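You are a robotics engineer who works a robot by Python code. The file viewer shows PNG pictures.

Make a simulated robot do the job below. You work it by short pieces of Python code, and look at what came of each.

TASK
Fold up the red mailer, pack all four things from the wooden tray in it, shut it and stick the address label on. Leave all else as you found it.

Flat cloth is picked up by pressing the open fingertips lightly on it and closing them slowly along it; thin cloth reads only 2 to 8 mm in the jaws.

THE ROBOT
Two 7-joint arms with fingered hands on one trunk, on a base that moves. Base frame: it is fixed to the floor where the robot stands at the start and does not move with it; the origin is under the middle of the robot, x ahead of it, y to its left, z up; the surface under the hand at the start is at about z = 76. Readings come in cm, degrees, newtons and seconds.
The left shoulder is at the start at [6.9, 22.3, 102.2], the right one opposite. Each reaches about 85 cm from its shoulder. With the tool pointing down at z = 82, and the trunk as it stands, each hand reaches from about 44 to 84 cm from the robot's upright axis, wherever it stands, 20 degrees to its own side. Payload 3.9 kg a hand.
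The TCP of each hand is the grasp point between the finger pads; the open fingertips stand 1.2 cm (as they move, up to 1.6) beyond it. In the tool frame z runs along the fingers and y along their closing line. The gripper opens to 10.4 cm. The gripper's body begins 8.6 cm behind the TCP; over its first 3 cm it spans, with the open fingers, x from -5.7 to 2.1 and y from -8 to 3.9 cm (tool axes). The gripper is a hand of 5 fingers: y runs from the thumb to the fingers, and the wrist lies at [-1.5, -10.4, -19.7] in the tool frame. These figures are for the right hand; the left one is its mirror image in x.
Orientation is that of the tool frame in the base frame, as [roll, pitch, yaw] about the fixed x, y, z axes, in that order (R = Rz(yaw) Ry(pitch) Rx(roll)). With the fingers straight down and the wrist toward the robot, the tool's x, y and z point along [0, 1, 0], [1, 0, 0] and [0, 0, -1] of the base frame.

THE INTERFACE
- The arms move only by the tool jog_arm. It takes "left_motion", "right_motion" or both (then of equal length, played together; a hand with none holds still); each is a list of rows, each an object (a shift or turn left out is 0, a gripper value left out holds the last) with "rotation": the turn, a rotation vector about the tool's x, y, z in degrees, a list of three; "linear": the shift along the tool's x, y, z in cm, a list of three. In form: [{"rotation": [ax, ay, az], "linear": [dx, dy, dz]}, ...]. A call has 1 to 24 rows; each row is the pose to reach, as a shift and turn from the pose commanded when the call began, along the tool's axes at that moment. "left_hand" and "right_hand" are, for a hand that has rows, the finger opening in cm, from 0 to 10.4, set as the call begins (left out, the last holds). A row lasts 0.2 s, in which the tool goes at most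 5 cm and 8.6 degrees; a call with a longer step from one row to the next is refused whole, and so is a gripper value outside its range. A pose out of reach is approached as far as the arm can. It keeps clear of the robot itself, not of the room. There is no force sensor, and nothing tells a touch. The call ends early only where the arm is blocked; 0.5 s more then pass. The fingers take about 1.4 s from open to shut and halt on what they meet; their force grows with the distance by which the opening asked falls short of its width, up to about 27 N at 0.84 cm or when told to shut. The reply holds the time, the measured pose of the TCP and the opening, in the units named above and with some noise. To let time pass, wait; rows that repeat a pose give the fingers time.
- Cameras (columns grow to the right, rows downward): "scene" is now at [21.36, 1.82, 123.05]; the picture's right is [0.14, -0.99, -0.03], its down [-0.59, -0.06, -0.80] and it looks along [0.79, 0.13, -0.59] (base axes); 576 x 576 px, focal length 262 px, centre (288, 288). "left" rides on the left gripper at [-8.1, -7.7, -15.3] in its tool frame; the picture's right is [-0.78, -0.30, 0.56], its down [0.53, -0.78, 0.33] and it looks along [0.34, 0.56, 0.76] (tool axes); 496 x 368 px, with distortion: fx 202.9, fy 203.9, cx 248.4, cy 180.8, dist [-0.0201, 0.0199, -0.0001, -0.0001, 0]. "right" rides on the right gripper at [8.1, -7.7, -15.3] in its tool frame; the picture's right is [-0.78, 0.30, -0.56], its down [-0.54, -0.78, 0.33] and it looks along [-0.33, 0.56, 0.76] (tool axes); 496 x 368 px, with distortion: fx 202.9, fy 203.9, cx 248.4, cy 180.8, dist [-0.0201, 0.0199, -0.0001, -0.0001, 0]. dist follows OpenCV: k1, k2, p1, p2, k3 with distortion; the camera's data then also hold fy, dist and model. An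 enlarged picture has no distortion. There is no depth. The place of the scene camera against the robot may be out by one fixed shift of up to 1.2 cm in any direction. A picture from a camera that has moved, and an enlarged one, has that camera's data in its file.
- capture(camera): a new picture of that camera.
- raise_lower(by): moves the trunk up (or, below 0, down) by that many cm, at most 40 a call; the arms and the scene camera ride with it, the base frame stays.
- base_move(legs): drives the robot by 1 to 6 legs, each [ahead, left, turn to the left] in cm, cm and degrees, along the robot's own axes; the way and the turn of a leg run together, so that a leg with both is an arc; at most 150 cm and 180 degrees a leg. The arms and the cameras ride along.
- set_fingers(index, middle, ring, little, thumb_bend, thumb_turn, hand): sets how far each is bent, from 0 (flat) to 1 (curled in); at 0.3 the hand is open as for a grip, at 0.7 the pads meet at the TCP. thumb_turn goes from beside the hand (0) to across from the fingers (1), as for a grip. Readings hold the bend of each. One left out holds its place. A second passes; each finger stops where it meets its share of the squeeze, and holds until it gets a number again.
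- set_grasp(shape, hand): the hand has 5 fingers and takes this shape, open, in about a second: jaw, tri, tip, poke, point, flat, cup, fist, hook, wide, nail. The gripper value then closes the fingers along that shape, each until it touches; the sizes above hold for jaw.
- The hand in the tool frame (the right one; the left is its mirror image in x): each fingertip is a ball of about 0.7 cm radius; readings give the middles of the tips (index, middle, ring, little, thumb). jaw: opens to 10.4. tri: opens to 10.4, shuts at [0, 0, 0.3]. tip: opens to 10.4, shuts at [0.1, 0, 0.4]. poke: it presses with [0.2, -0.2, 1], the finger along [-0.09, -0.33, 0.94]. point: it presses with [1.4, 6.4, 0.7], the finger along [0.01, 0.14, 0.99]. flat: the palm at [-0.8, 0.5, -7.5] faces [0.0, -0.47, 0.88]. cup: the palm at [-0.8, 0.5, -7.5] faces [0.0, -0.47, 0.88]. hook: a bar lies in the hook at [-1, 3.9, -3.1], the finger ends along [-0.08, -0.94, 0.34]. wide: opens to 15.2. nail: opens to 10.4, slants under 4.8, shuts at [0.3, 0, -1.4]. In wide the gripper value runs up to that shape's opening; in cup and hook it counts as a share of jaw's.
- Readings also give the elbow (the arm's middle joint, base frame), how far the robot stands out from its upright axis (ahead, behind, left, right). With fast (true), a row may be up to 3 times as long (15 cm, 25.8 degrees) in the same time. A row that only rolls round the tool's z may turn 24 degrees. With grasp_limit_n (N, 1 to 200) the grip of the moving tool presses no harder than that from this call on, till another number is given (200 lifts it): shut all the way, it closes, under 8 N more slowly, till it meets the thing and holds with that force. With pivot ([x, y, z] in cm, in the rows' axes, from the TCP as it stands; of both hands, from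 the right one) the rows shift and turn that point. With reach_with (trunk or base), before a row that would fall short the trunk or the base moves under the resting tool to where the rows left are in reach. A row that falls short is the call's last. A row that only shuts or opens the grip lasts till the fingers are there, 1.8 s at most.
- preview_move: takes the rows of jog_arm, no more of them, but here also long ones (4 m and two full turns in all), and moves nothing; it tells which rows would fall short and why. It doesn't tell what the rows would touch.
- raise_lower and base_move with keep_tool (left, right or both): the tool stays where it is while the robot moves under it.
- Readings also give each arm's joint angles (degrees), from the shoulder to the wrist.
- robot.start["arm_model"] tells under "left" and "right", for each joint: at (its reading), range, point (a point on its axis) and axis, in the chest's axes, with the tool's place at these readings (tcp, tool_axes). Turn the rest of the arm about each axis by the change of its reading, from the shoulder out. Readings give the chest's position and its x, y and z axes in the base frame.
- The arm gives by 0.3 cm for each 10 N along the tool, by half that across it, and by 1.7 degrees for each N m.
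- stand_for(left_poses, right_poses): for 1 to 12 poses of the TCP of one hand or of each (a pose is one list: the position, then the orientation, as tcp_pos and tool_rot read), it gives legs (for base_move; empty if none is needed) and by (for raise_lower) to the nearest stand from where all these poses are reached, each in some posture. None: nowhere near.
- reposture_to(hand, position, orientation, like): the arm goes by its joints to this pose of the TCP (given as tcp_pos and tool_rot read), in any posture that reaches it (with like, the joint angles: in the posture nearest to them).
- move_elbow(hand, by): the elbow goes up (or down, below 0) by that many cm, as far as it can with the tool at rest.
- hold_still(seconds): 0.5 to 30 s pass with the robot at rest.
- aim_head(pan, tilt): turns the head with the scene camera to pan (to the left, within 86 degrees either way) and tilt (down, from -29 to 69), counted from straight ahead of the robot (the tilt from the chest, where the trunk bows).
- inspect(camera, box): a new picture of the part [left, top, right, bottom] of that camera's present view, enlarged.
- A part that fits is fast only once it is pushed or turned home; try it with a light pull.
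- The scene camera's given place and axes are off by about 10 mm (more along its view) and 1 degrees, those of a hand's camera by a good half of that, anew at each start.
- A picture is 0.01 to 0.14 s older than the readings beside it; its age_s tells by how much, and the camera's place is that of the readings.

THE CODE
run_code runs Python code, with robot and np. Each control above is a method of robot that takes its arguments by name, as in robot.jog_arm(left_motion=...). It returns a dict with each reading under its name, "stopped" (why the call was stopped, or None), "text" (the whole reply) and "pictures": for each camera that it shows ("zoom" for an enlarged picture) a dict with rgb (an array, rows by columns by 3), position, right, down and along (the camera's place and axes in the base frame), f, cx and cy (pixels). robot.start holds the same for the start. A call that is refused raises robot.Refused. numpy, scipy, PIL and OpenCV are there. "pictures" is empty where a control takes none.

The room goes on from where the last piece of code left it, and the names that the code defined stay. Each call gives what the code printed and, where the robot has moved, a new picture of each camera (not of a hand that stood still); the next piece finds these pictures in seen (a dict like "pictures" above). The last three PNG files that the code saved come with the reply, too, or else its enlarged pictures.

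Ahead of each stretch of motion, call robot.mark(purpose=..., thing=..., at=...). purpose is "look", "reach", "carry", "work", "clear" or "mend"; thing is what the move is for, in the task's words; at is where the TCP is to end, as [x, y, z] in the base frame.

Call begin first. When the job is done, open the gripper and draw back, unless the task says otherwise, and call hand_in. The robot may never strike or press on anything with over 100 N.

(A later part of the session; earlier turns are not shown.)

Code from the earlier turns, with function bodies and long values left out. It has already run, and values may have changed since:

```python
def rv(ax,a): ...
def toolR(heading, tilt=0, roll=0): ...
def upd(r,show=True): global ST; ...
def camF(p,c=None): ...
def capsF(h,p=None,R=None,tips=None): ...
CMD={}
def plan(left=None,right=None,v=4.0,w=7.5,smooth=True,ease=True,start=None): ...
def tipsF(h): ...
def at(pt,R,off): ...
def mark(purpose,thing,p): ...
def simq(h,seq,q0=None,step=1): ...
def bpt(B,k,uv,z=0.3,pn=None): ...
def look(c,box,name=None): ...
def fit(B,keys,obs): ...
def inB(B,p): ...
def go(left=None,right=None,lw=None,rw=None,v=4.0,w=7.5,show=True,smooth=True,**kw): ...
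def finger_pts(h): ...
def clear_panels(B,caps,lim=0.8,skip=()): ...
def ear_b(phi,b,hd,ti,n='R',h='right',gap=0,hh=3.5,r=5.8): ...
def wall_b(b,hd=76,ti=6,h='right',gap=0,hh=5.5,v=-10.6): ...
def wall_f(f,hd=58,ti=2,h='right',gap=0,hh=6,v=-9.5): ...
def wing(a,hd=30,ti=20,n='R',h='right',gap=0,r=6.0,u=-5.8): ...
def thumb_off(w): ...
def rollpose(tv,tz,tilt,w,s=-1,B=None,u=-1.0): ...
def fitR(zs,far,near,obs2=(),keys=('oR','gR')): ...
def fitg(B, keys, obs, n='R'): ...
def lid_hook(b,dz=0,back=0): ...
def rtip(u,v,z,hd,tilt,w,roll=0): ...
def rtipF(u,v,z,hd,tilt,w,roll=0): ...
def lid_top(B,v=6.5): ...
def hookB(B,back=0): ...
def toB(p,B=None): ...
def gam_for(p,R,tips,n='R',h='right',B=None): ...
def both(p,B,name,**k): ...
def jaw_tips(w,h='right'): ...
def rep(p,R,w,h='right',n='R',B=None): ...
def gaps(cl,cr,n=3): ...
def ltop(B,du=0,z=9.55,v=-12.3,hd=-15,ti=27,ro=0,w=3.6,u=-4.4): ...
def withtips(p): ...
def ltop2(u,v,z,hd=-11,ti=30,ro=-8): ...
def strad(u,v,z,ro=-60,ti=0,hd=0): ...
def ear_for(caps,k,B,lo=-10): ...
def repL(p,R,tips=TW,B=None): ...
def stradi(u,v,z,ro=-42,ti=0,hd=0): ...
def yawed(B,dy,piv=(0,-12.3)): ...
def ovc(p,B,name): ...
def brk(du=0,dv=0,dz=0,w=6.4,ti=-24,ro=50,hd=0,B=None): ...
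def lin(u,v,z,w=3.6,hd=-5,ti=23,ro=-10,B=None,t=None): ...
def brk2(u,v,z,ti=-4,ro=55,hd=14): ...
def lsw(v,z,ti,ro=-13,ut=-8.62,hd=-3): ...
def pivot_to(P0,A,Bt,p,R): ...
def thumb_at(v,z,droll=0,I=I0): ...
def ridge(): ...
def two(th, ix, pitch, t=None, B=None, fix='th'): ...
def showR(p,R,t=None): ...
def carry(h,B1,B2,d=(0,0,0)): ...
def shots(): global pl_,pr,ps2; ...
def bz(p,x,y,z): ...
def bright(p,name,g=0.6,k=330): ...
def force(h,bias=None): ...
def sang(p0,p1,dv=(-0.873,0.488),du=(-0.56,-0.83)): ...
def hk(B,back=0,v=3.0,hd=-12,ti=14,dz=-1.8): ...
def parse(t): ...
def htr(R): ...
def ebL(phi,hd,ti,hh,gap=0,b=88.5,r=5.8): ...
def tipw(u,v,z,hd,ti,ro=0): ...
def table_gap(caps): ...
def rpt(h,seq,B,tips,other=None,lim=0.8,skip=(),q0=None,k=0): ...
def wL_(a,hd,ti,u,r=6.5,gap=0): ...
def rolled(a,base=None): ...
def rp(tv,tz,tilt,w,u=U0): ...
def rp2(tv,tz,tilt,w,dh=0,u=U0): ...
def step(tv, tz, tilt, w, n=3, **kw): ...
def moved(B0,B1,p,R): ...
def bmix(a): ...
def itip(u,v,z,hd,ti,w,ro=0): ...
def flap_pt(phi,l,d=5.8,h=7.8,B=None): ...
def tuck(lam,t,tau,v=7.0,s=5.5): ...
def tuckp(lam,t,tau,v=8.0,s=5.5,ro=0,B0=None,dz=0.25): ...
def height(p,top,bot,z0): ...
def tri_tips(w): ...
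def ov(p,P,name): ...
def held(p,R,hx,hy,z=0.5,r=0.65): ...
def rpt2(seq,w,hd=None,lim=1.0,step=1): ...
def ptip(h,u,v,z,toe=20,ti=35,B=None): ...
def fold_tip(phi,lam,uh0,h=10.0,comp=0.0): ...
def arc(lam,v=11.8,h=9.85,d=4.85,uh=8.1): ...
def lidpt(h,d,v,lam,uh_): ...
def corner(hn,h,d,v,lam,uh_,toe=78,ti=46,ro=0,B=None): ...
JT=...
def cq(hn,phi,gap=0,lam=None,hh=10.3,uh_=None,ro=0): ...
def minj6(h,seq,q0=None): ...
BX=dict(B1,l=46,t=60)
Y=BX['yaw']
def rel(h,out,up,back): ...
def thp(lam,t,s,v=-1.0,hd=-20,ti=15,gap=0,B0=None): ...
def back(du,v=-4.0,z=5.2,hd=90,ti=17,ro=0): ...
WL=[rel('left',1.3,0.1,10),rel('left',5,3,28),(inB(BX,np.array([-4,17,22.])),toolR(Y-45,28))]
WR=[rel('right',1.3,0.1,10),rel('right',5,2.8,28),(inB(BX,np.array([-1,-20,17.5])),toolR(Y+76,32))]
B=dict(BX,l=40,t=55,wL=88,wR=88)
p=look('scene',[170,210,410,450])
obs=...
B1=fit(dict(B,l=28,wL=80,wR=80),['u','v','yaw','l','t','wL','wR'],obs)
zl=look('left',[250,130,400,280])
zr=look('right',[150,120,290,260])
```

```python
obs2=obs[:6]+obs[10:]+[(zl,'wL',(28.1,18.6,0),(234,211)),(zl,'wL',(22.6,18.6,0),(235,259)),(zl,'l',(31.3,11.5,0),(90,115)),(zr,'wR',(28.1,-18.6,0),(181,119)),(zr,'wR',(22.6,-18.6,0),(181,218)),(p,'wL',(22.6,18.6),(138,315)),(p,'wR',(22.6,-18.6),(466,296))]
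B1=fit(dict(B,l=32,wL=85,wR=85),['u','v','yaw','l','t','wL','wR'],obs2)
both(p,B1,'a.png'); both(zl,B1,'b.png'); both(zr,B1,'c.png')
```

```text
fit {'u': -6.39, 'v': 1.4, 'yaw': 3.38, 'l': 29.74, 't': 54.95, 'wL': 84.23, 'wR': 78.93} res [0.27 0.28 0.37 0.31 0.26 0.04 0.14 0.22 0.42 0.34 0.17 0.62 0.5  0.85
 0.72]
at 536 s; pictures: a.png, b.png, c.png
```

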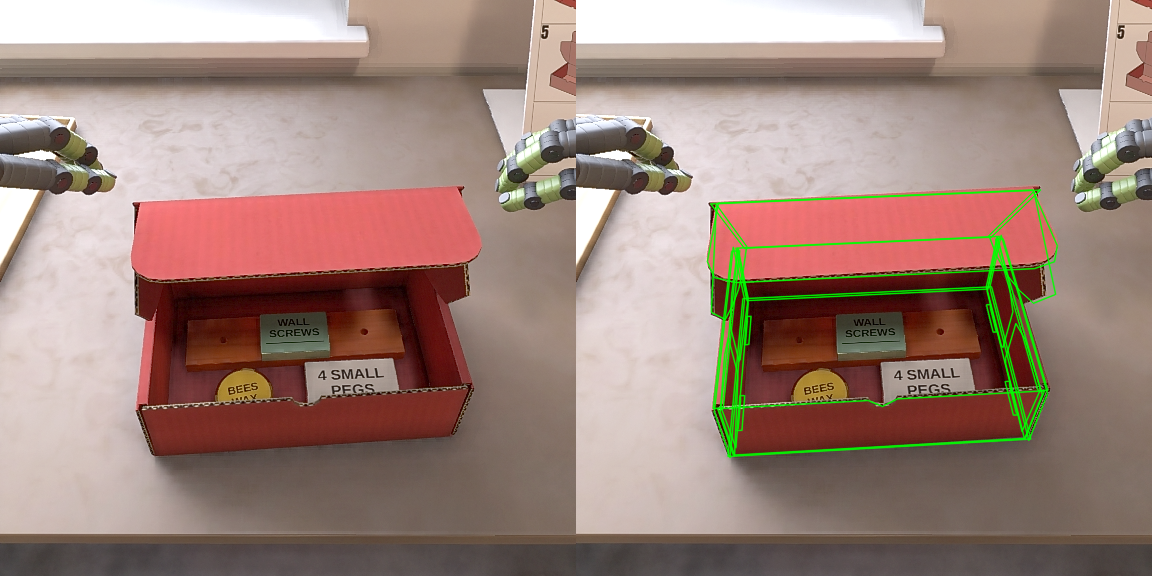

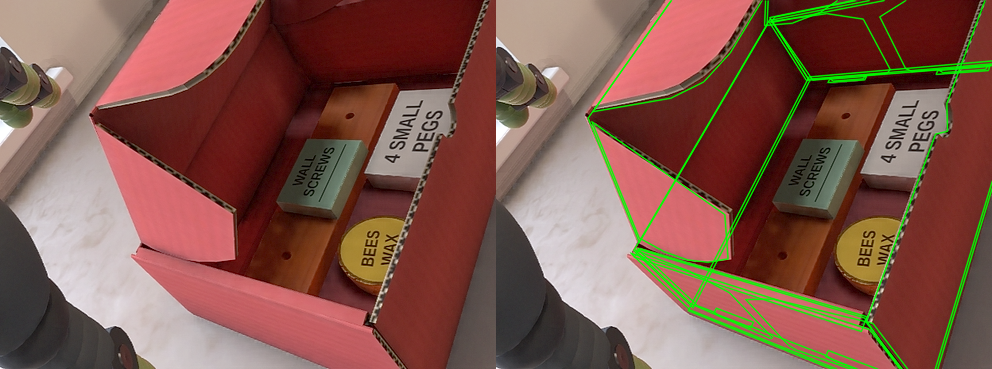

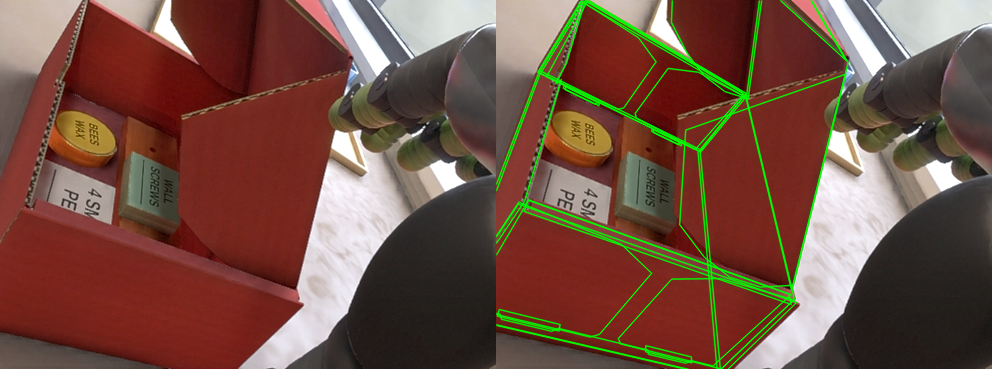

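```python
BX=dict(B1,u=-6.1,v=1.4,yaw=3.4,l=31,t=55,wL=86,wR=86); Y=BX['yaw']
T9=jaw_tips(8.5,'right')
WR=[(inB(BX,np.array([5,-20,14.5])),toolR(Y+82,24)),(inB(BX,np.array([10.8,-15.5,9.5])),toolR(Y+89,18)),back(2.6,-9,6.4,93,14),back(1.3,-5.5,5.6,93,12)]
pl=plan(right=WR,v=3.0,w=6.5); rpt('right',pl['right'],BX,T9,lim=1.5,k=4)
pb=back(0.1,-5.5,5.6,93,12); rpt('right',[pb],BX,T9,lim=1.5,k=0); print([toB(pb[0]+pb[1]@t).round(1) for t in T9])
cR=capsF('right',*pb,T9)
WL=[thp(31,55,6,12,-35,18,3.0),thp(31,55,6,2,-25,12,2.5),thp(31,55,6,-2.5,-22,10,1.2)]
pl=plan(left=WL,v=3.0,w=6.5); rpt('left',pl['left'],BX,JT['left'],other=cR,lim=1.5,k=4)
q0=simq('left',pl['left'])[-1][0]
PS=[(31,55,6,10),(42,66,5.9,14),(48,80,5.8,18),(53,95,5.6,22),(57,106,5.5,25),(62,106,5.5,27),(66,105,5.5,28)]
for lam,t,s,ti in PS:
    w=thp(lam,t,s,-2.5,-22,ti); B=dict(BX,l=lam+0.5,t=t); print(lam,t,'tip',toB(bpt(B,'t',(38.9,0),0.15)).round(2),end=' '); rpt('left',[w],B,JT['left'],other=cR,lim=1.5,k=4,q0=q0); q0=simq('left',[w],q0)[-1][0]
```

```text
[ -4.5 -18.6  16.9] [ -0.5 -24.2  14.2] [ 45.  45. -19.  88. 112. -80. -59.] 0.0 {} tab (13.4, 17) 
[ -2.3 -18.5  15.9] [  1.9 -24.4  13.3] [ 51.  42. -23.  81. 109. -84. -62.] 0.0 {} tab (12.5, 17) 
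[ -0.1 -18.3  14.6] [  4.2 -24.4  12.3] [ 56.  38. -27.  72. 106. -87. -66.] 0.0 {} tab (11.5, 17) 
[  1.9 -17.7  13.3] [  6.3 -24.   11.1] [ 60.  34. -30.  64. 104. -89. -70.] 0.0 {} tab (10.3, 17) 
[  3.6 -16.5  12. ] [  8.3 -23.    9.9] [ 64.  30. -33.  57. 101. -90. -75.] 0.0 {} tab (9.1, 17) 
[  5.  -14.9  10.6] [  9.9 -21.6   8.7] [ 67.  26. -35.  49.  99. -91. -79.] 0.0 {} tab (7.9, 17) 
[  5.6 -13.    9.2] [ 10.8 -19.8   7.4] [ 69.  22. -37.  44.  97. -91. -81.] 0.0 {} tab (6.7, 17) 
[  5.7 -10.8   8. ] [ 11.2 -17.6   6.3] [ 69.  19. -39.  43.  96. -89. -82.] 0.0 {} tab (5.5, 17) 
[ 5.8 -8.5  7. ] [ 11.5 -15.4   5.4] [ 69.  17. -40.  41.  94. -88. -83.] 0.0 {} tab (4.6, 17) 
[ 5.7 -6.2  6.2] [ 11.6 -13.1   4.8] [ 70.  14. -42.  40.  93. -87. -82.] 0.0 {} tab (4.0, 17) 
[ 4.9 -4.4  5.8] [ 10.9 -11.3   4.4] [ 68.  14. -43.  45.  92. -85. -79.] 0.0 {'b': (0.8, 6), 'l': (0.8, 6)} tab (3.6, 17) 
[ 4.3 -3.5  5.6] [ 10.4 -10.3   4.3] [ 67.  14. -43.  48.  91. -84. -76.] 0.0 {'b': (0.3, 6), 'l': (0.3, 6), 'ebR': (1.2, 16), 'oR': (1.2, 16), 'sR': (1.3, 16), 'iR': (1.3, 16), 'wR': (1.0, 16)} tab (3.5, 17) 
[ 3.1 -3.6  5.6] [ 8.  -0.6  6.3] [ 65.  16. -44.  54.  92. -83. -73.] 0.02 {'b': (-0.8, 6), 'l': (-0.8, 6), 'ebR': (0.3, 16), 'oR': (0.3, 16), 'sR': (0.2, 16), 'iR': (0.3, 16), 'wR': (-0.1, 16)} tab (3.5, 17) 
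[array([ 8. , -0.6,  6.3]), array([ 9.7, -0.5,  6.2]), array([11.4, -0.5,  6.6]), array([12.9, -0.9,  8.4]), array([  9.2, -10.3,   4.3])]
[-10.5  17.3  23.1] [-7.3 19.7 20.2] [ 40.  56. -21. 135.  63. -60.  18.] 0.0 {} tab (19.4, 17) 19.5
[-9.6 15.7 24.8] [-6.7 18.  22.1] [ 49.  51. -26. 134.  60. -69.  23.] 0.0 {} tab (21.3, 17) 19.1
[-8.8 13.9 26.3] [-6.2 16.1 23.8] [ 57.  45. -30. 132.  57. -77.  28.] 0.0 {} tab (23.0, 17) 18.5
[-8.  11.8 27.4] [-5.8 13.8 25.1] [ 64.  39. -35. 129.  54. -85.  33.] 0.0 {} tab (24.3, 17) 17.6
[-7.5  9.4 27.6] [-5.6 11.2 25.6] [ 69.  33. -40. 127.  51. -90.  37.] 0.0 {} tab (24.8, 17) 16.2
[-7.1  6.9 27.4] [-5.5  8.5 25.6] [ 71.  28. -44. 124.  47. -94.  42.] 0.0 {} tab (24.8, 17) 14.8
[-6.8  4.5 27.1] [-5.5  5.9 25.4] [ 74.  23. -47. 121.  43. -98.  46.] 0.0 {} tab (24.7, 17) 13.5
[-6.6  2.  26.7] [-5.6  3.2 25.2] [  75.   18.  -50.  118.   40. -100.   49.] 0.0 {} tab (24.4, 17) 12.2
[-6.3 -0.4 26.2] [-5.7  0.6 24.8] [  77.   13.  -53.  114.   38. -102.   52.] 0.0 {} tab (24.0, 17) 10.1
[-6.2 -2.3 25.5] [-5.7 -1.4 24.2] [  77.   10.  -55.  111.   36. -103.   54.] 0.0 {'t': (1.3, 17)} tab (23.4, 17) 8.3
[-6.1 -3.3 25. ] [-5.7 -2.5 23.8] [  77.    8.  -56.  110.   35. -103.   55.] 0.0 {'t': (0.9, 17)} tab (23.0, 17) 7.3
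31 55 tip [-7.47 -0.   21.84] [-6.2 -3.3 23.8] [-5.8 -2.5 22.6] [  76.    9.  -57.  110.   34. -102.   55.] 0.0 {'t': (-0.2, 17)} tab (21.8, 17) 6.9
42 66 tip [-9.48 -0.   17.21] [-8.6 -3.4 20.2] [-8.1 -2.5 18.5] [  71.   11.  -62.  118.   26. -101.   60.] 0.01 {'t': (-0.2, 17)} tab (17.8, 17) 6.4
48 80 tip [-9.38  0.   13.74] [-9.1 -3.4 17.6] [-8.5 -2.5 15.5] [ 67.  14. -67. 122.  18. -97.  62.] 0.0 {'t': (-0.2, 17)} tab (14.7, 17) 5.2
53 95 tip [-8.27 -0.   10.94] [-8.7 -3.3 15.5] [-7.9 -2.5 13.1] [ 64.  16. -71. 122.  11. -92.  64.] 0.0 {'t': (-0.2, 17)} tab (12.3, 17) 3.8
57 106 tip [-7.08 -0.    9.24] [-8.2 -3.2 14.2] [-7.3 -2.5 11.5] [ 62.  17. -73. 122.   5. -89.  65.] 0.0 {'t': (-0.1, 17)} tab (10.7, 17) 2.9
62 106 tip [-7.11  0.    7.92] [-8.5 -3.2 13.1] [-7.5 -2.5 10.2] [ 60.  18. -75. 123.   1. -87.  67.] 0.0 {'f': (1.1, 17), 't': (-0.1, 17)} tab (9.4, 17) 2.7
66 105 tip [-7.19  0.    6.89] [-8.7 -3.2 12.1] [-7.7 -2.5  9.1] [ 59.  19. -77. 123.  -2. -86.  68.] 0.0 {'f': (0.0, 17), 't': (-0.1, 17)} tab (8.3, 17) 2.7
at 536 s; pictures: none, as the robot has not moved
```

```python
pb=back(0.65,-5.5,5.6,88,12); print([toB(pb[0]+pb[1]@t).round(1) for t in T9]); rpt('right',[pb],BX,T9,lim=1.5,k=0)
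WR=[(inB(BX,np.array([5,-20,14.5])),toolR(Y+82,24)),(inB(BX,np.array([10.8,-15.5,9.5])),toolR(Y+87,18)),back(2.9,-9,6.4,88,14),back(2.0,-5.8,5.6,88,12),back(1.0,-5.5,5.6,88,12)]
mark('reach','red mailer tuck flap',WL[-1][0])
r=go(left=WL,right=WR,rw=8.5,v=3.0,w=6.5)
for h in ('left','right'): print([toB(t).round(1) for t in tipsF(h)])
p=look('scene',[170,210,410,450]); both(p,BX,'a.png')
zr=look('right',[100,100,340,368]); both(zr,BX,'b.png')
```

```text
[array([ 9. , -0.6,  6.3]), array([10.7, -0.6,  6.2]), array([12.4, -0.7,  6.6]), array([13.8, -1.3,  8.4]), array([  9.3, -10.3,   4.3])]
[ 3.7 -3.5  5.6] [ 9.  -0.6  6.3] [ 64.  17. -44.  57.  90. -80. -69.] 0.01 {'b': (-0.1, 16), 'l': (-0.2, 16), 'ebR': (0.3, 16), 'oR': (0.3, 16), 'sR': (0.3, 16), 'iR': (0.3, 16), 'wR': (-0.0, 16)} tab (3.5, 17) 
left t 539.8 F [-6.2  -3.51 24.98] err [-0.07 -0.2  -0.05] 0.2 deg w 9.94 q [81.3, 10.1, -60.2, 110.1, 38.5, -101.0, 58.9] elbowF [-19.  29.  28.]
   tipsF [[-0.94, -5.9, 25.72], [-0.35, -4.32, 25.63], [0.35, -2.72, 25.91], [0.09, -1.1, 27.83], [-11.72, -1.66, 23.8]] tool [[-0.6, 5.79, 0.26], [1.09, 5.83, 0.37], [2.83, 6.03, 0.12], [4.29, 5.61, -1.89], [-0.01, -5.94, 0.15]]
right t 539.8 F [ 4.   -3.42  5.59] err [-0.01  0.09 -0.01] 0.4 deg w 8.59 q [63.9, 17.0, -43.3, 56.8, 90.2, -79.6, -68.6] elbowF [-23. -28.  19.]
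   tipsF [[3.27, 1.39, 6.07], [5.06, 1.46, 6.21], [6.62, 1.7, 6.71], [8.11, 1.28, 8.2], [4.08, -8.24, 4.28]] tool [[0.63, 4.81, 0.55], [-1.16, 4.87, 0.43], [-2.73, 5.18, -0.02], [-4.21, 5.06, -1.56], [0.02, -4.99, 0.25]]
[array([ 4.7, -7.6, 25.7]), array([ 5.4, -6. , 25.6]), array([ 6.2, -4.5, 25.9]), array([ 6. , -2.9, 27.8]), array([-5.8, -2.7, 23.8])]
[array([ 9.3, -0.6,  6.1]), array([11.1, -0.6,  6.2]), array([12.7, -0.5,  6.7]), array([14.2, -1. ,  8.2]), array([  9.6, -10.2,   4.3])]
at 540 s; pictures: scene, right, left, a.png, b.png
```

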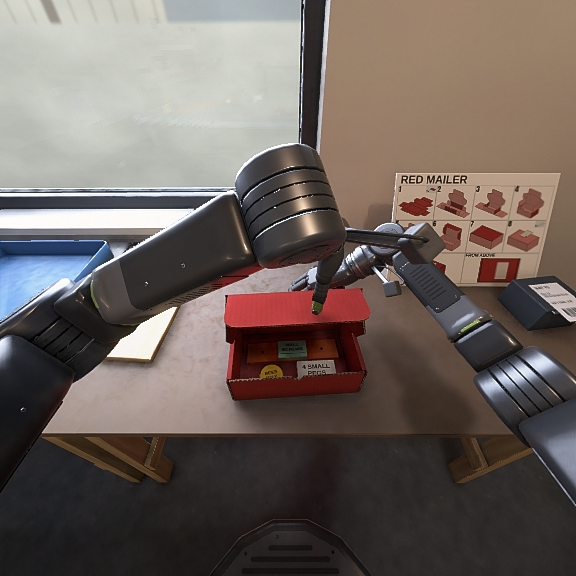

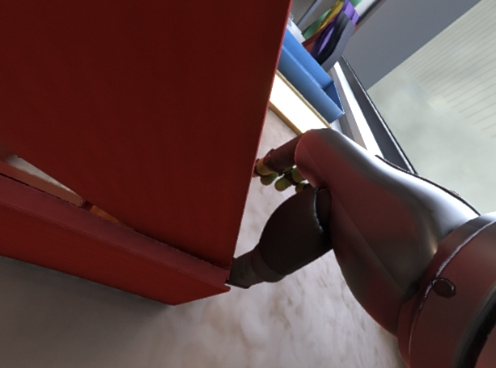

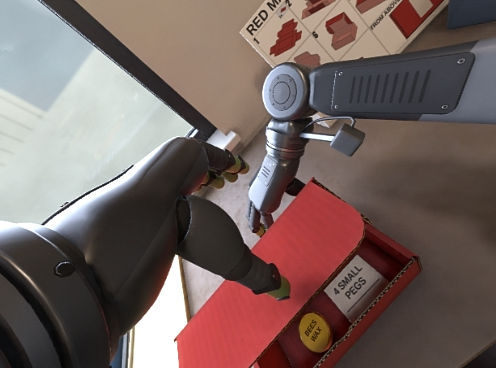

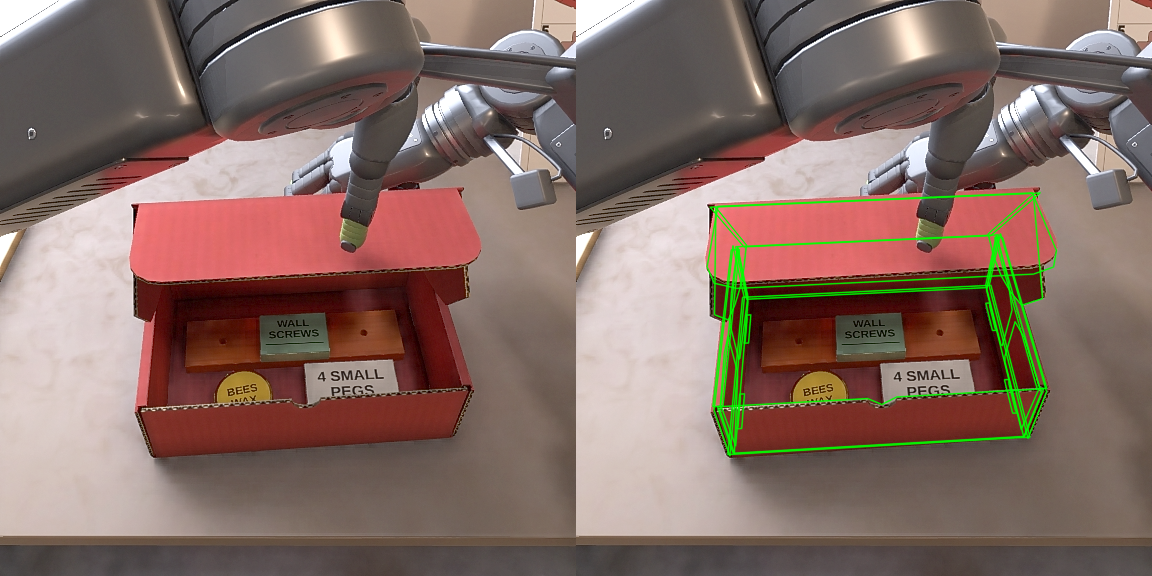

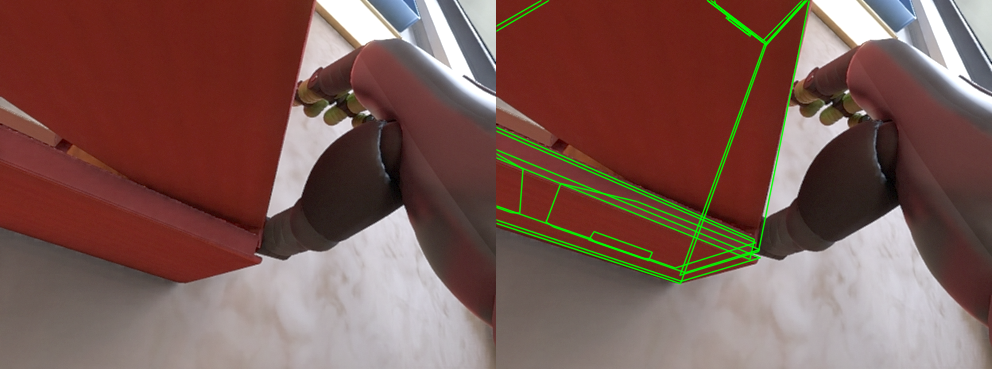

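```python
PS=[(31,55,5.9,10),(42,66,5.8,14),(48,80,5.7,18),(51,89,5.6,20)]
wl=[thp(lam,t,s,-2.5,-22,ti) for lam,t,s,ti in PS]
mark('work','red mailer tuck flap',wl[-1][0])
r=go(left=wl,right=[back(0.7,-5.5,5.6,88,12)],v=1.5,w=4)
for h in ('left','right'): print([toB(t).round(1) for t in tipsF(h)])
B=dict(BX,l=51.5,t=89,wL=89,wR=89)
p=look('scene',[170,210,410,450]); both(p,B,'a.png')
zl=look('left',[150,140,450,368]); both(zl,B,'b.png')
zr=look('right',[0,0,496,368]); both(zr,B,'c.png')
```

```text
left t 542.1 F [-8.92 -3.47 16.38] err [-0.08 -0.12  0.06] 0.3 deg w 10.12 q [72.0, 16.5, -75.2, 122.5, 18.1, -93.3, 70.8] elbowF [-21.  32.  23.]
   tipsF [[-3.86, -5.78, 18.1], [-3.25, -4.2, 18.01], [-2.61, -2.58, 18.31], [-3.17, -0.85, 20.05], [-14.39, -1.73, 14.31]] tool [[-0.6, 5.79, 0.26], [1.09, 5.83, 0.37], [2.83, 6.03, 0.12], [4.29, 5.61, -1.89], [-0.07, -6.1, -0.01]]
right t 542.1 F [ 3.7  -3.52  5.64] err [-0.01  0.01  0.04] 0.4 deg w 8.59 q [63.4, 17.6, -43.2, 58.1, 90.2, -79.7, -68.0] elbowF [-23. -29.  19.]
   tipsF [[2.97, 1.28, 6.12], [4.75, 1.35, 6.26], [6.32, 1.59, 6.77], [7.8, 1.18, 8.25], [3.78, -8.34, 4.33]] tool [[0.63, 4.81, 0.55], [-1.16, 4.87, 0.43], [-2.73, 5.18, -0.02], [-4.21, 5.06, -1.56], [0.02, -4.99, 0.25]]
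[array([ 1.8, -7.3, 18.1]), array([ 2.5, -5.8, 18. ]), array([ 3.3, -4.2, 18.3]), array([ 2.8, -2.4, 20. ]), array([-8.5, -2.6, 14.3])]
[array([ 9. , -0.7,  6.1]), array([10.8, -0.7,  6.3]), array([12.4, -0.5,  6.8]), array([13.9, -1. ,  8.3]), array([  9.3, -10.3,   4.3])]
at 542 s; pictures: scene, right, left, a.png, b.png, c.png
```

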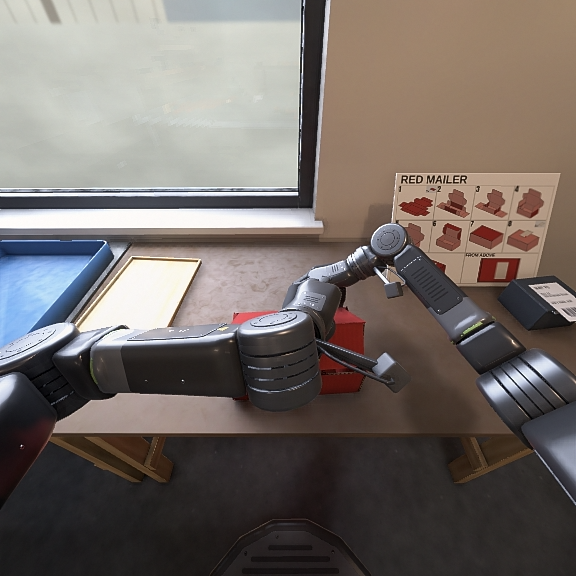

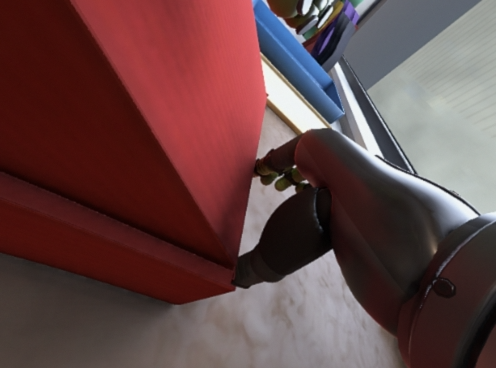

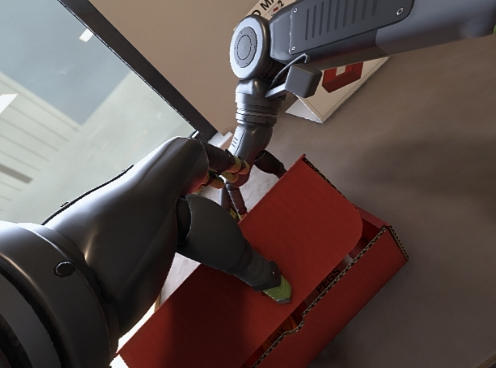

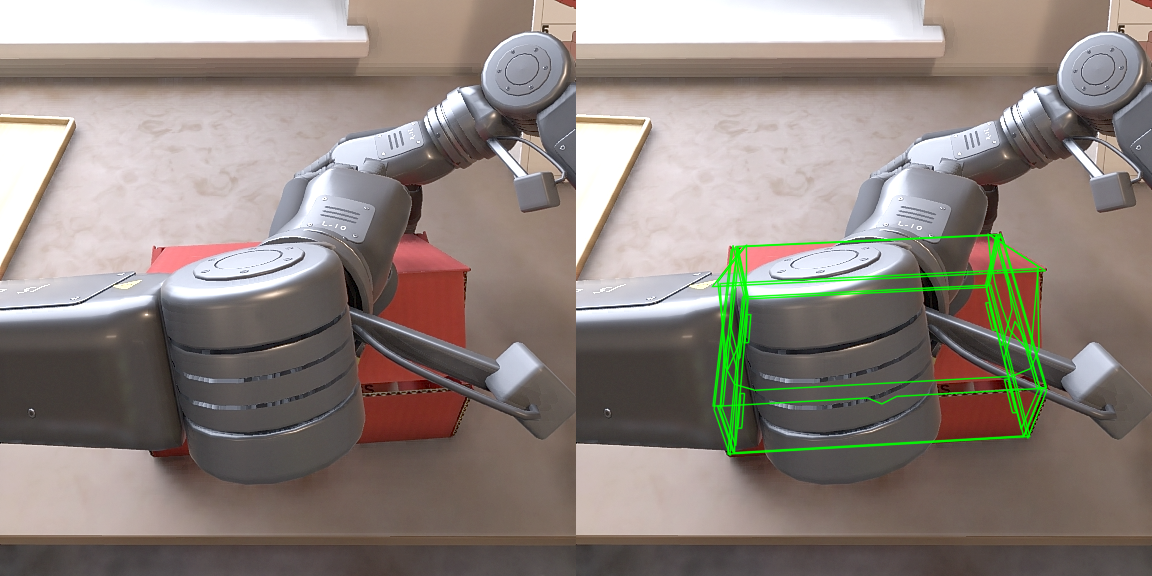

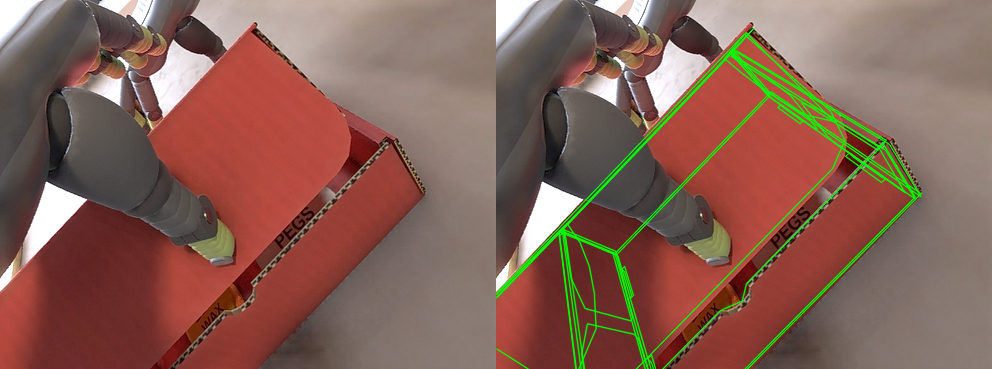

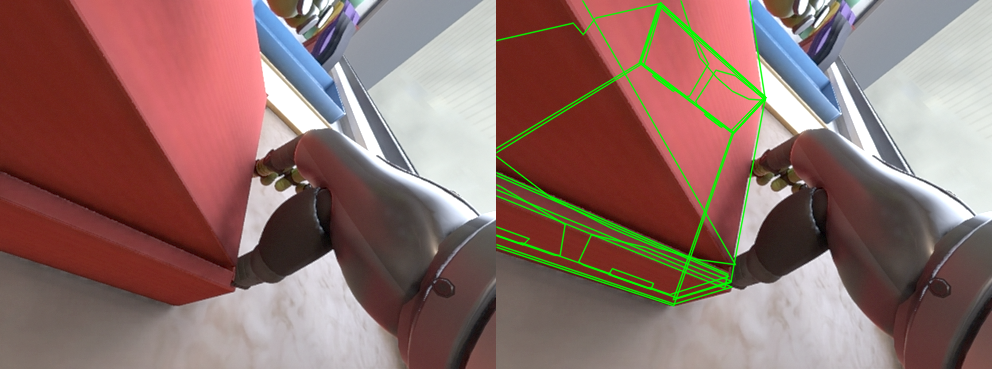

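```python
PS=[(54,99,5.5,23),(56.5,109,5.45,25)]
wl=[thp(lam,t,s,-2.5,-22,ti) for lam,t,s,ti in PS]
mark('work','red mailer tuck flap',wl[-1][0])
r=go(left=wl,v=1.0,w=4)
for h in ('left','right'): print([toB(t).round(1) for t in tipsF(h)])
B=dict(BX,l=57,t=107,wL=89,wR=89)
p=look('scene',[170,210,410,450]); both(p,B,'a.png')
zl=look('left',[200,140,450,368]); both(zl,B,'b.png')
zr=look('right',[0,0,496,368]); both(zr,B,'c.png')
```

```text
left t 543.3 F [-8.15 -3.24 14.28] err [-0.29 -0.03 -0.01] 0.3 deg w 9.77 q [69.4, 18.7, -79.8, 122.4, 9.0, -88.2, 73.2] elbowF [-22.  33.  21.]
   tipsF [[-3.25, -5.5, 16.47], [-2.64, -3.92, 16.38], [-2.02, -2.29, 16.69], [-2.72, -0.52, 18.34], [-13.25, -1.5, 11.65]] tool [[-0.6, 5.79, 0.26], [1.09, 5.83, 0.37], [2.83, 6.03, 0.12], [4.29, 5.61, -1.89], [0.04, -5.99, 0.12]]
[array([ 2.4, -7.1, 16.5]), array([ 3.1, -5.5, 16.4]), array([ 3.9, -3.9, 16.7]), array([ 3.3, -2.1, 18.3]), array([-7.3, -2.5, 11.7])]
[array([ 9.1, -0.2,  6.6]), array([10.8, -0.7,  6.2]), array([12.4, -0.5,  6.7]), array([13.9, -1. ,  8.2]), array([  9.4, -10.5,   4.2])]
at 544 s; pictures: scene, left, a.png, b.png, c.png
```

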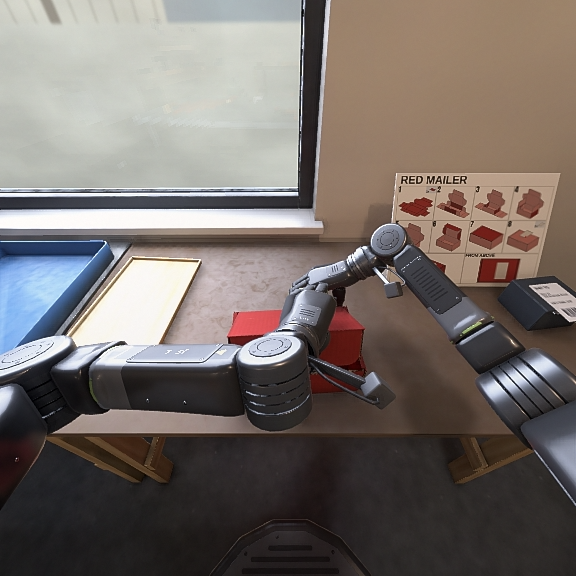

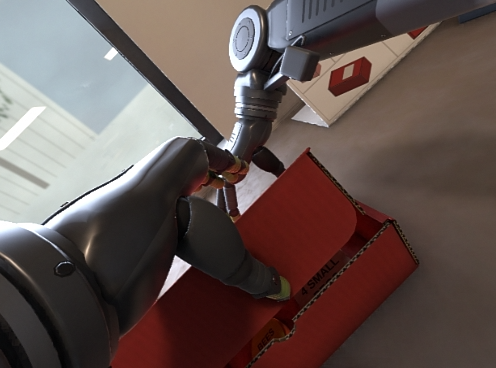

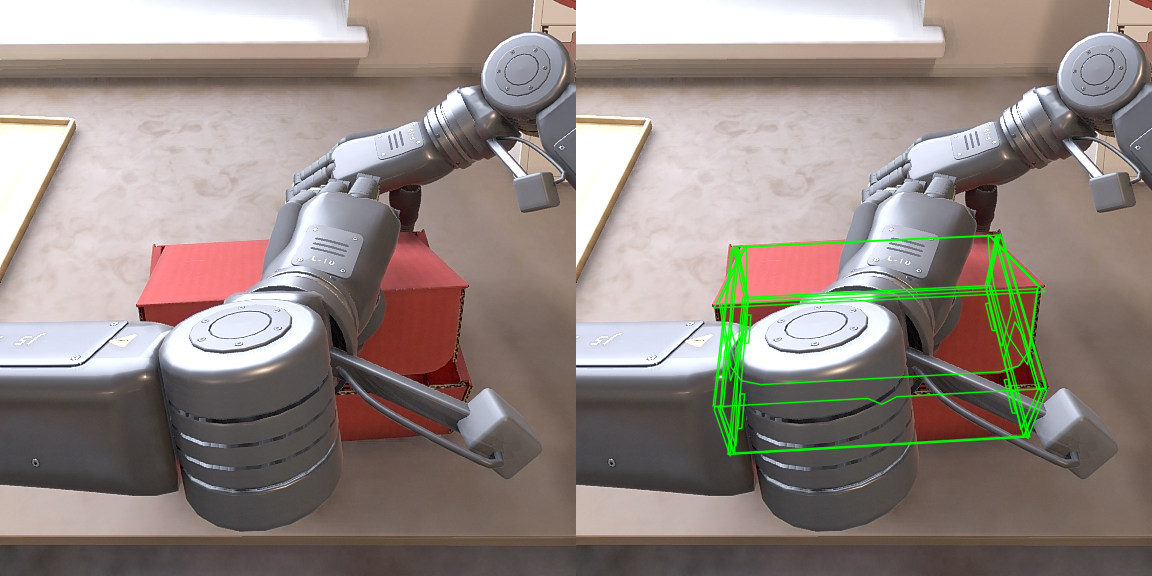

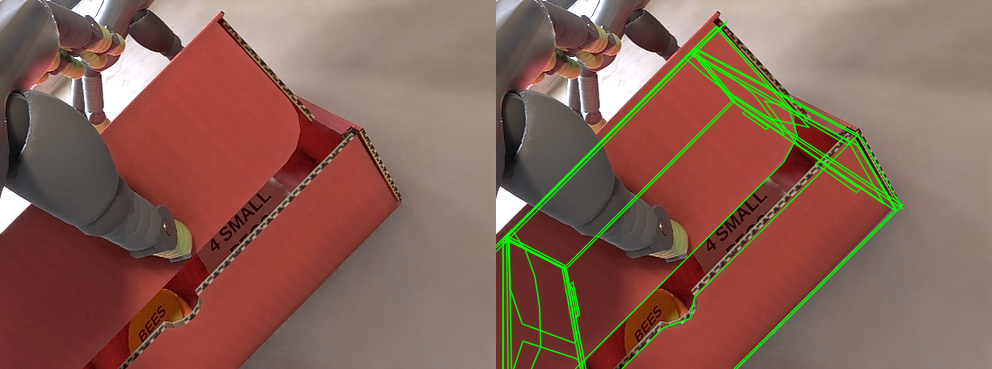

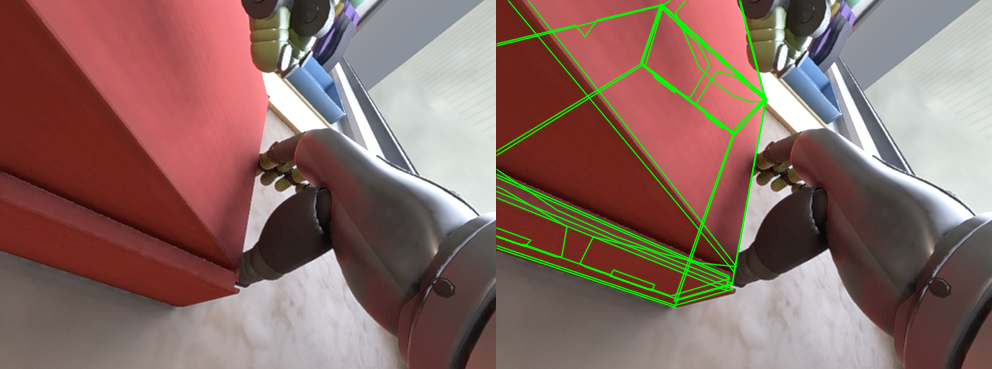

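```python
PS=[(61,109,5.45,27),(65.3,107.5,5.45,28)]
wl=[thp(lam,t,s,-2.5,-22,ti) for lam,t,s,ti in PS]
mark('work','red mailer tuck flap',wl[-1][0])
r=go(left=wl,v=0.8,w=4)
for h in ('left','right'): print([toB(t).round(1) for t in tipsF(h)])
B=dict(BX,l=65.5,t=105.5,wL=89,wR=89)
p=look('scene',[170,210,410,450]); both(p,B,'a.png')
zl=look('left',[200,140,450,368]); both(zl,B,'b.png')
zr=look('right',[0,0,496,368]); both(zr,B,'c.png')
```

```text
left t 545.4 F [-8.57 -3.23 12.2 ] err [-0.08 -0.04 -0.07] 0.5 deg w 9.53 q [66.2, 19.6, -83.0, 123.0, 1.3, -86.7, 75.4] elbowF [-23.  34.  20.]
   tipsF [[-3.77, -5.43, 14.66], [-3.16, -3.85, 14.57], [-2.56, -2.22, 14.88], [-3.34, -0.41, 16.46], [-13.12, -1.61, 9.37]] tool [[-0.6, 5.79, 0.26], [1.09, 5.83, 0.37], [2.83, 6.03, 0.12], [4.29, 5.61, -1.89], [0.12, -5.59, 0.26]]
[array([ 1.9, -7. , 14.7]), array([ 2.6, -5.4, 14.6]), array([ 3.3, -3.8, 14.9]), array([ 2.6, -2. , 16.5]), array([-7.2, -2.6,  9.4])]
[array([ 9.1, -0.5,  6.3]), array([10.9, -0.6,  6.2]), array([12.4, -0.5,  6.7]), array([13.9, -1. ,  8.2]), array([  9.3, -10.3,   4.3])]
at 546 s; pictures: scene, left, a.png, b.png, c.png
```

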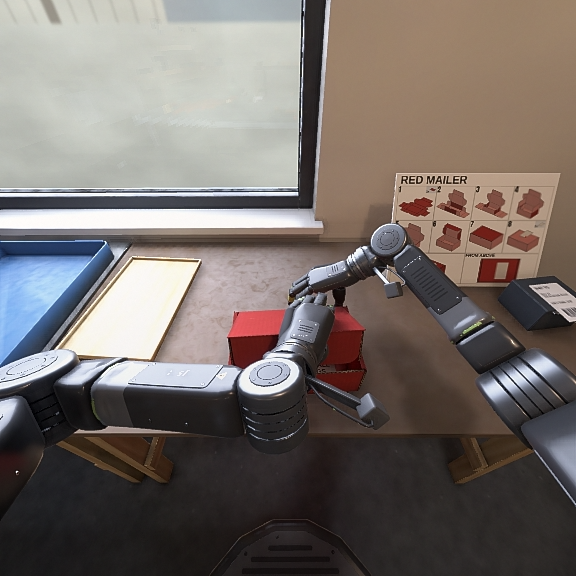

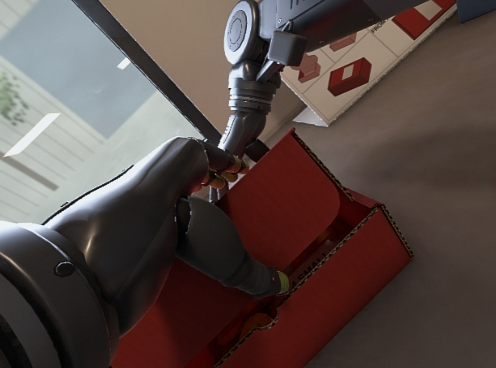

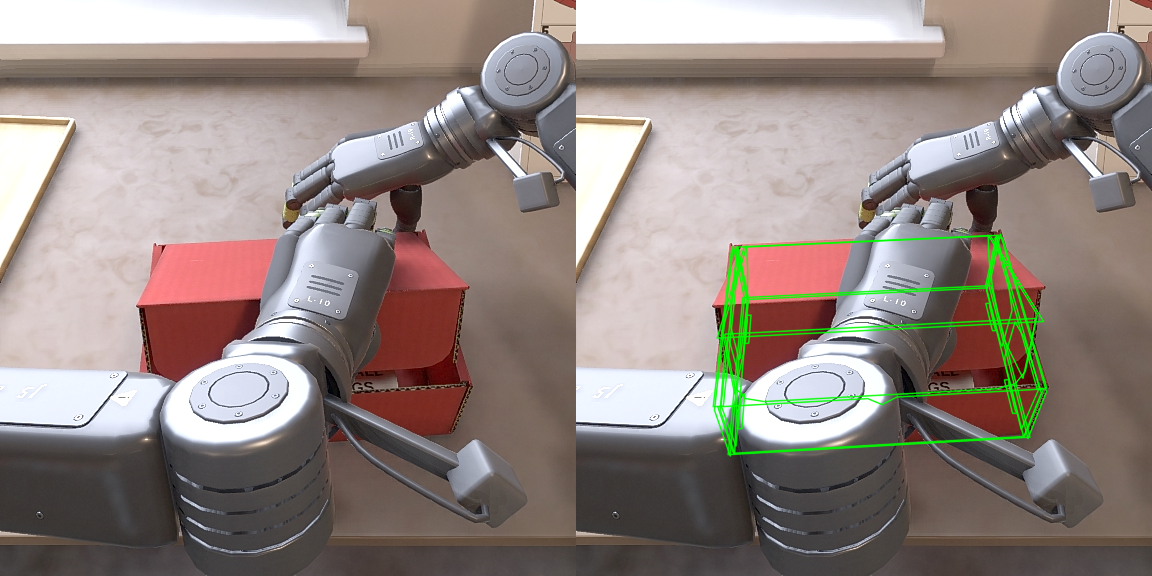

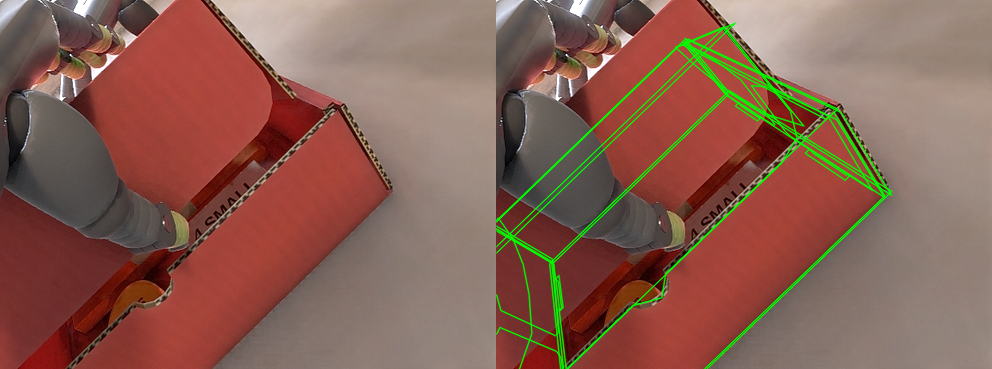

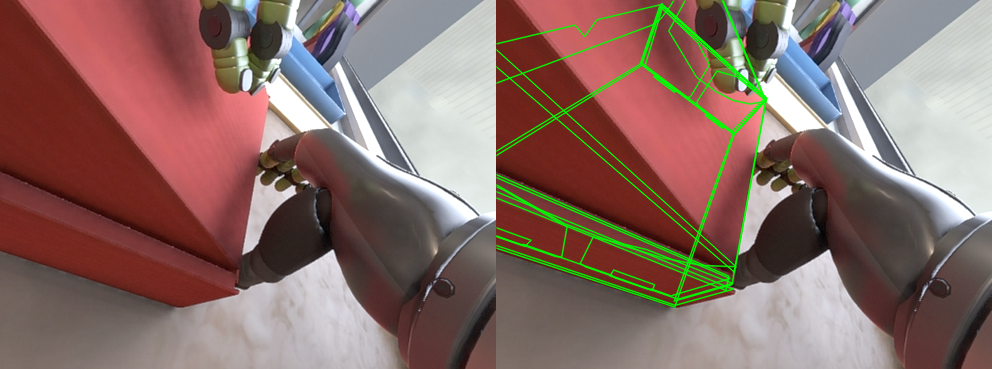

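```python
print({k:v for k,v in ST.items() if k.startswith('left') and 'bend' in k})
mark('work','red mailer lid',CMD['left'][0])
r=robot.set_fingers(index=0.55,middle=0.57,ring=0.58,hand='left'); upd(r,False); print(r['stopped'],{k:v for k,v in ST.items() if k.startswith('left') and 'bend' in k})
for h in ('left','right'): print([toB(t).round(1) for t in tipsF(h)])
B=dict(BX,l=64,t=110,wL=89,wR=89)
p=look('scene',[170,210,410,450]); both(p,B,'a.png')
zl=look('left',[200,140,450,368]); both(zl,B,'b.png')
zr=look('right',[0,0,496,368]); both(zr,B,'c.png')
```

```text
{'left_bend': [0.3, 0.3, 0.3, 0.31, 0.37, 0.97]}
None {'left_bend': [0.39, 0.55, 0.6, 0.31, 0.38, 0.98]}
[array([ 1.1, -6.8, 13.9]), array([ 0.1, -4.2, 13.3]), array([ 0. , -2.6, 13.4]), array([ 2.7, -2. , 16.7]), array([-7.3, -2.7,  9.6])]
[array([ 8.9, -0.8,  6.2]), array([10.8, -0.8,  6.2]), array([12.4, -0.7,  6.7]), array([13.8, -1.2,  8.1]), array([ 9.3, -9.9,  4.3])]
at 548 s; pictures: scene, right, left, a.png, b.png, c.png
```

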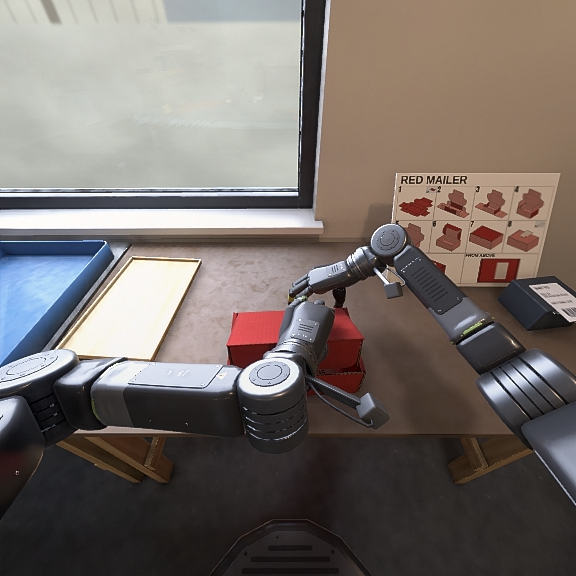

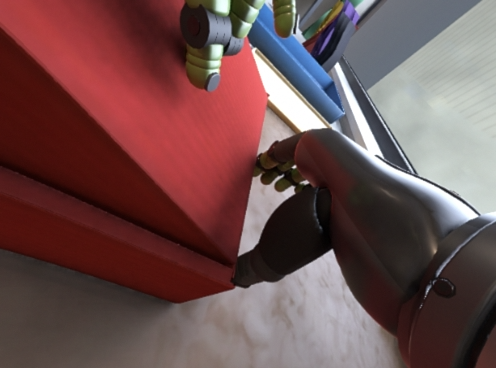

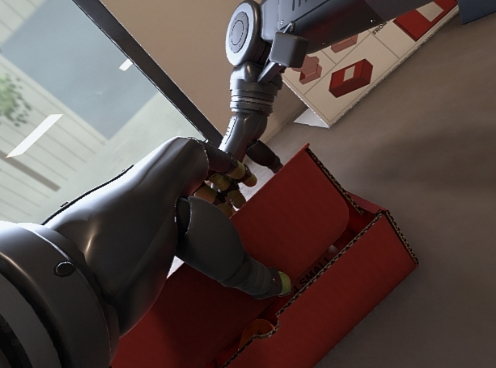

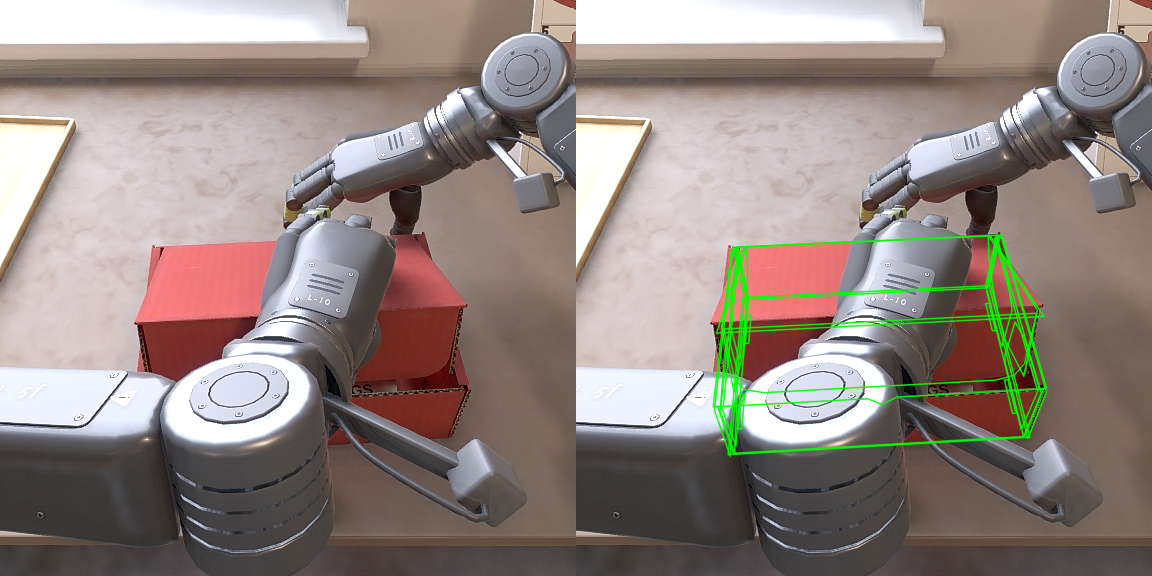

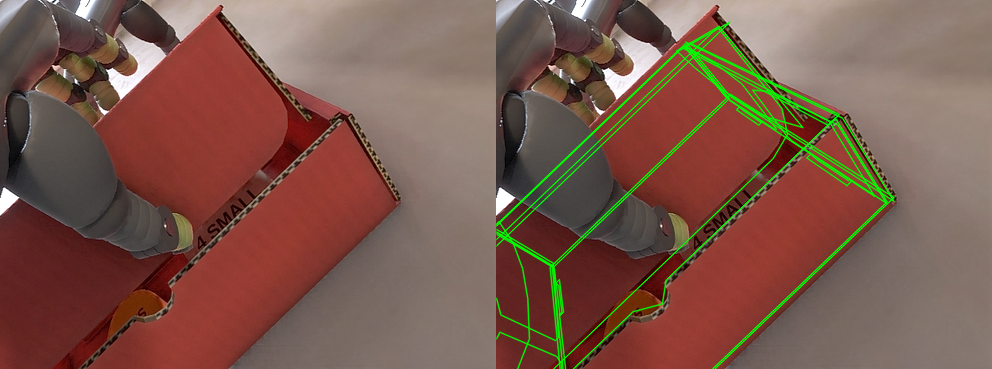

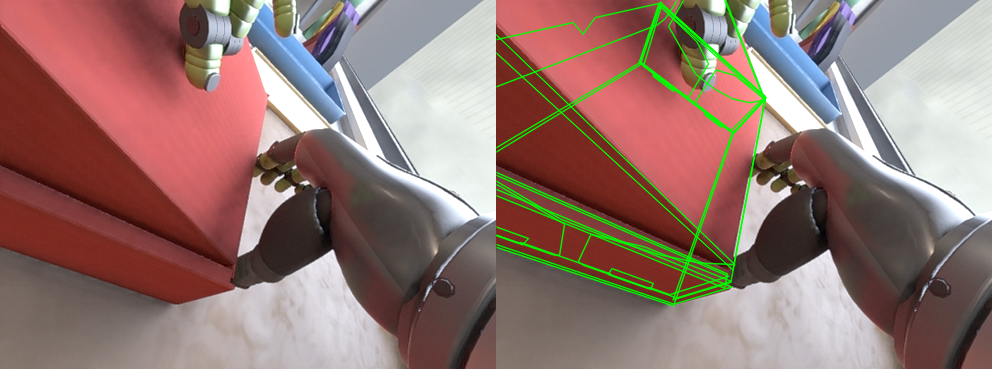

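```python
r=robot.set_fingers(index=0.66,middle=0.69,ring=0.72,hand='left'); upd(r,False); print(r['stopped'],ST['left_bend'])
for h in ('left','right'): print([toB(t).round(1) for t in tipsF(h)])
B=dict(BX,u=-6.6,l=66,t=110,wL=89,wR=89)
p=look('scene',[170,210,410,450]); both(p,B,'a.png')
zl=look('left',[200,140,450,368]); both(zl,B,'b.png')
zr=look('right',[0,0,496,368]); both(zr,B,'c.png')
```

```text
None [0.61, 0.62, 0.71, 0.31, 0.38, 0.99]
[array([-1.2, -5.7, 12.8]), array([-0.7, -4. , 12.6]), array([-1.3, -2.1, 12.8]), array([ 2.6, -2. , 16.7]), array([-7.4, -2.9,  9.6])]
[array([ 9. , -0.6,  6.4]), array([10.8, -0.5,  6.3]), array([12.4, -0.8,  6.8]), array([13.9, -1.2,  8.1]), array([  9.2, -10.3,   4.3])]
at 549 s; pictures: scene, left, a.png, b.png, c.png
```

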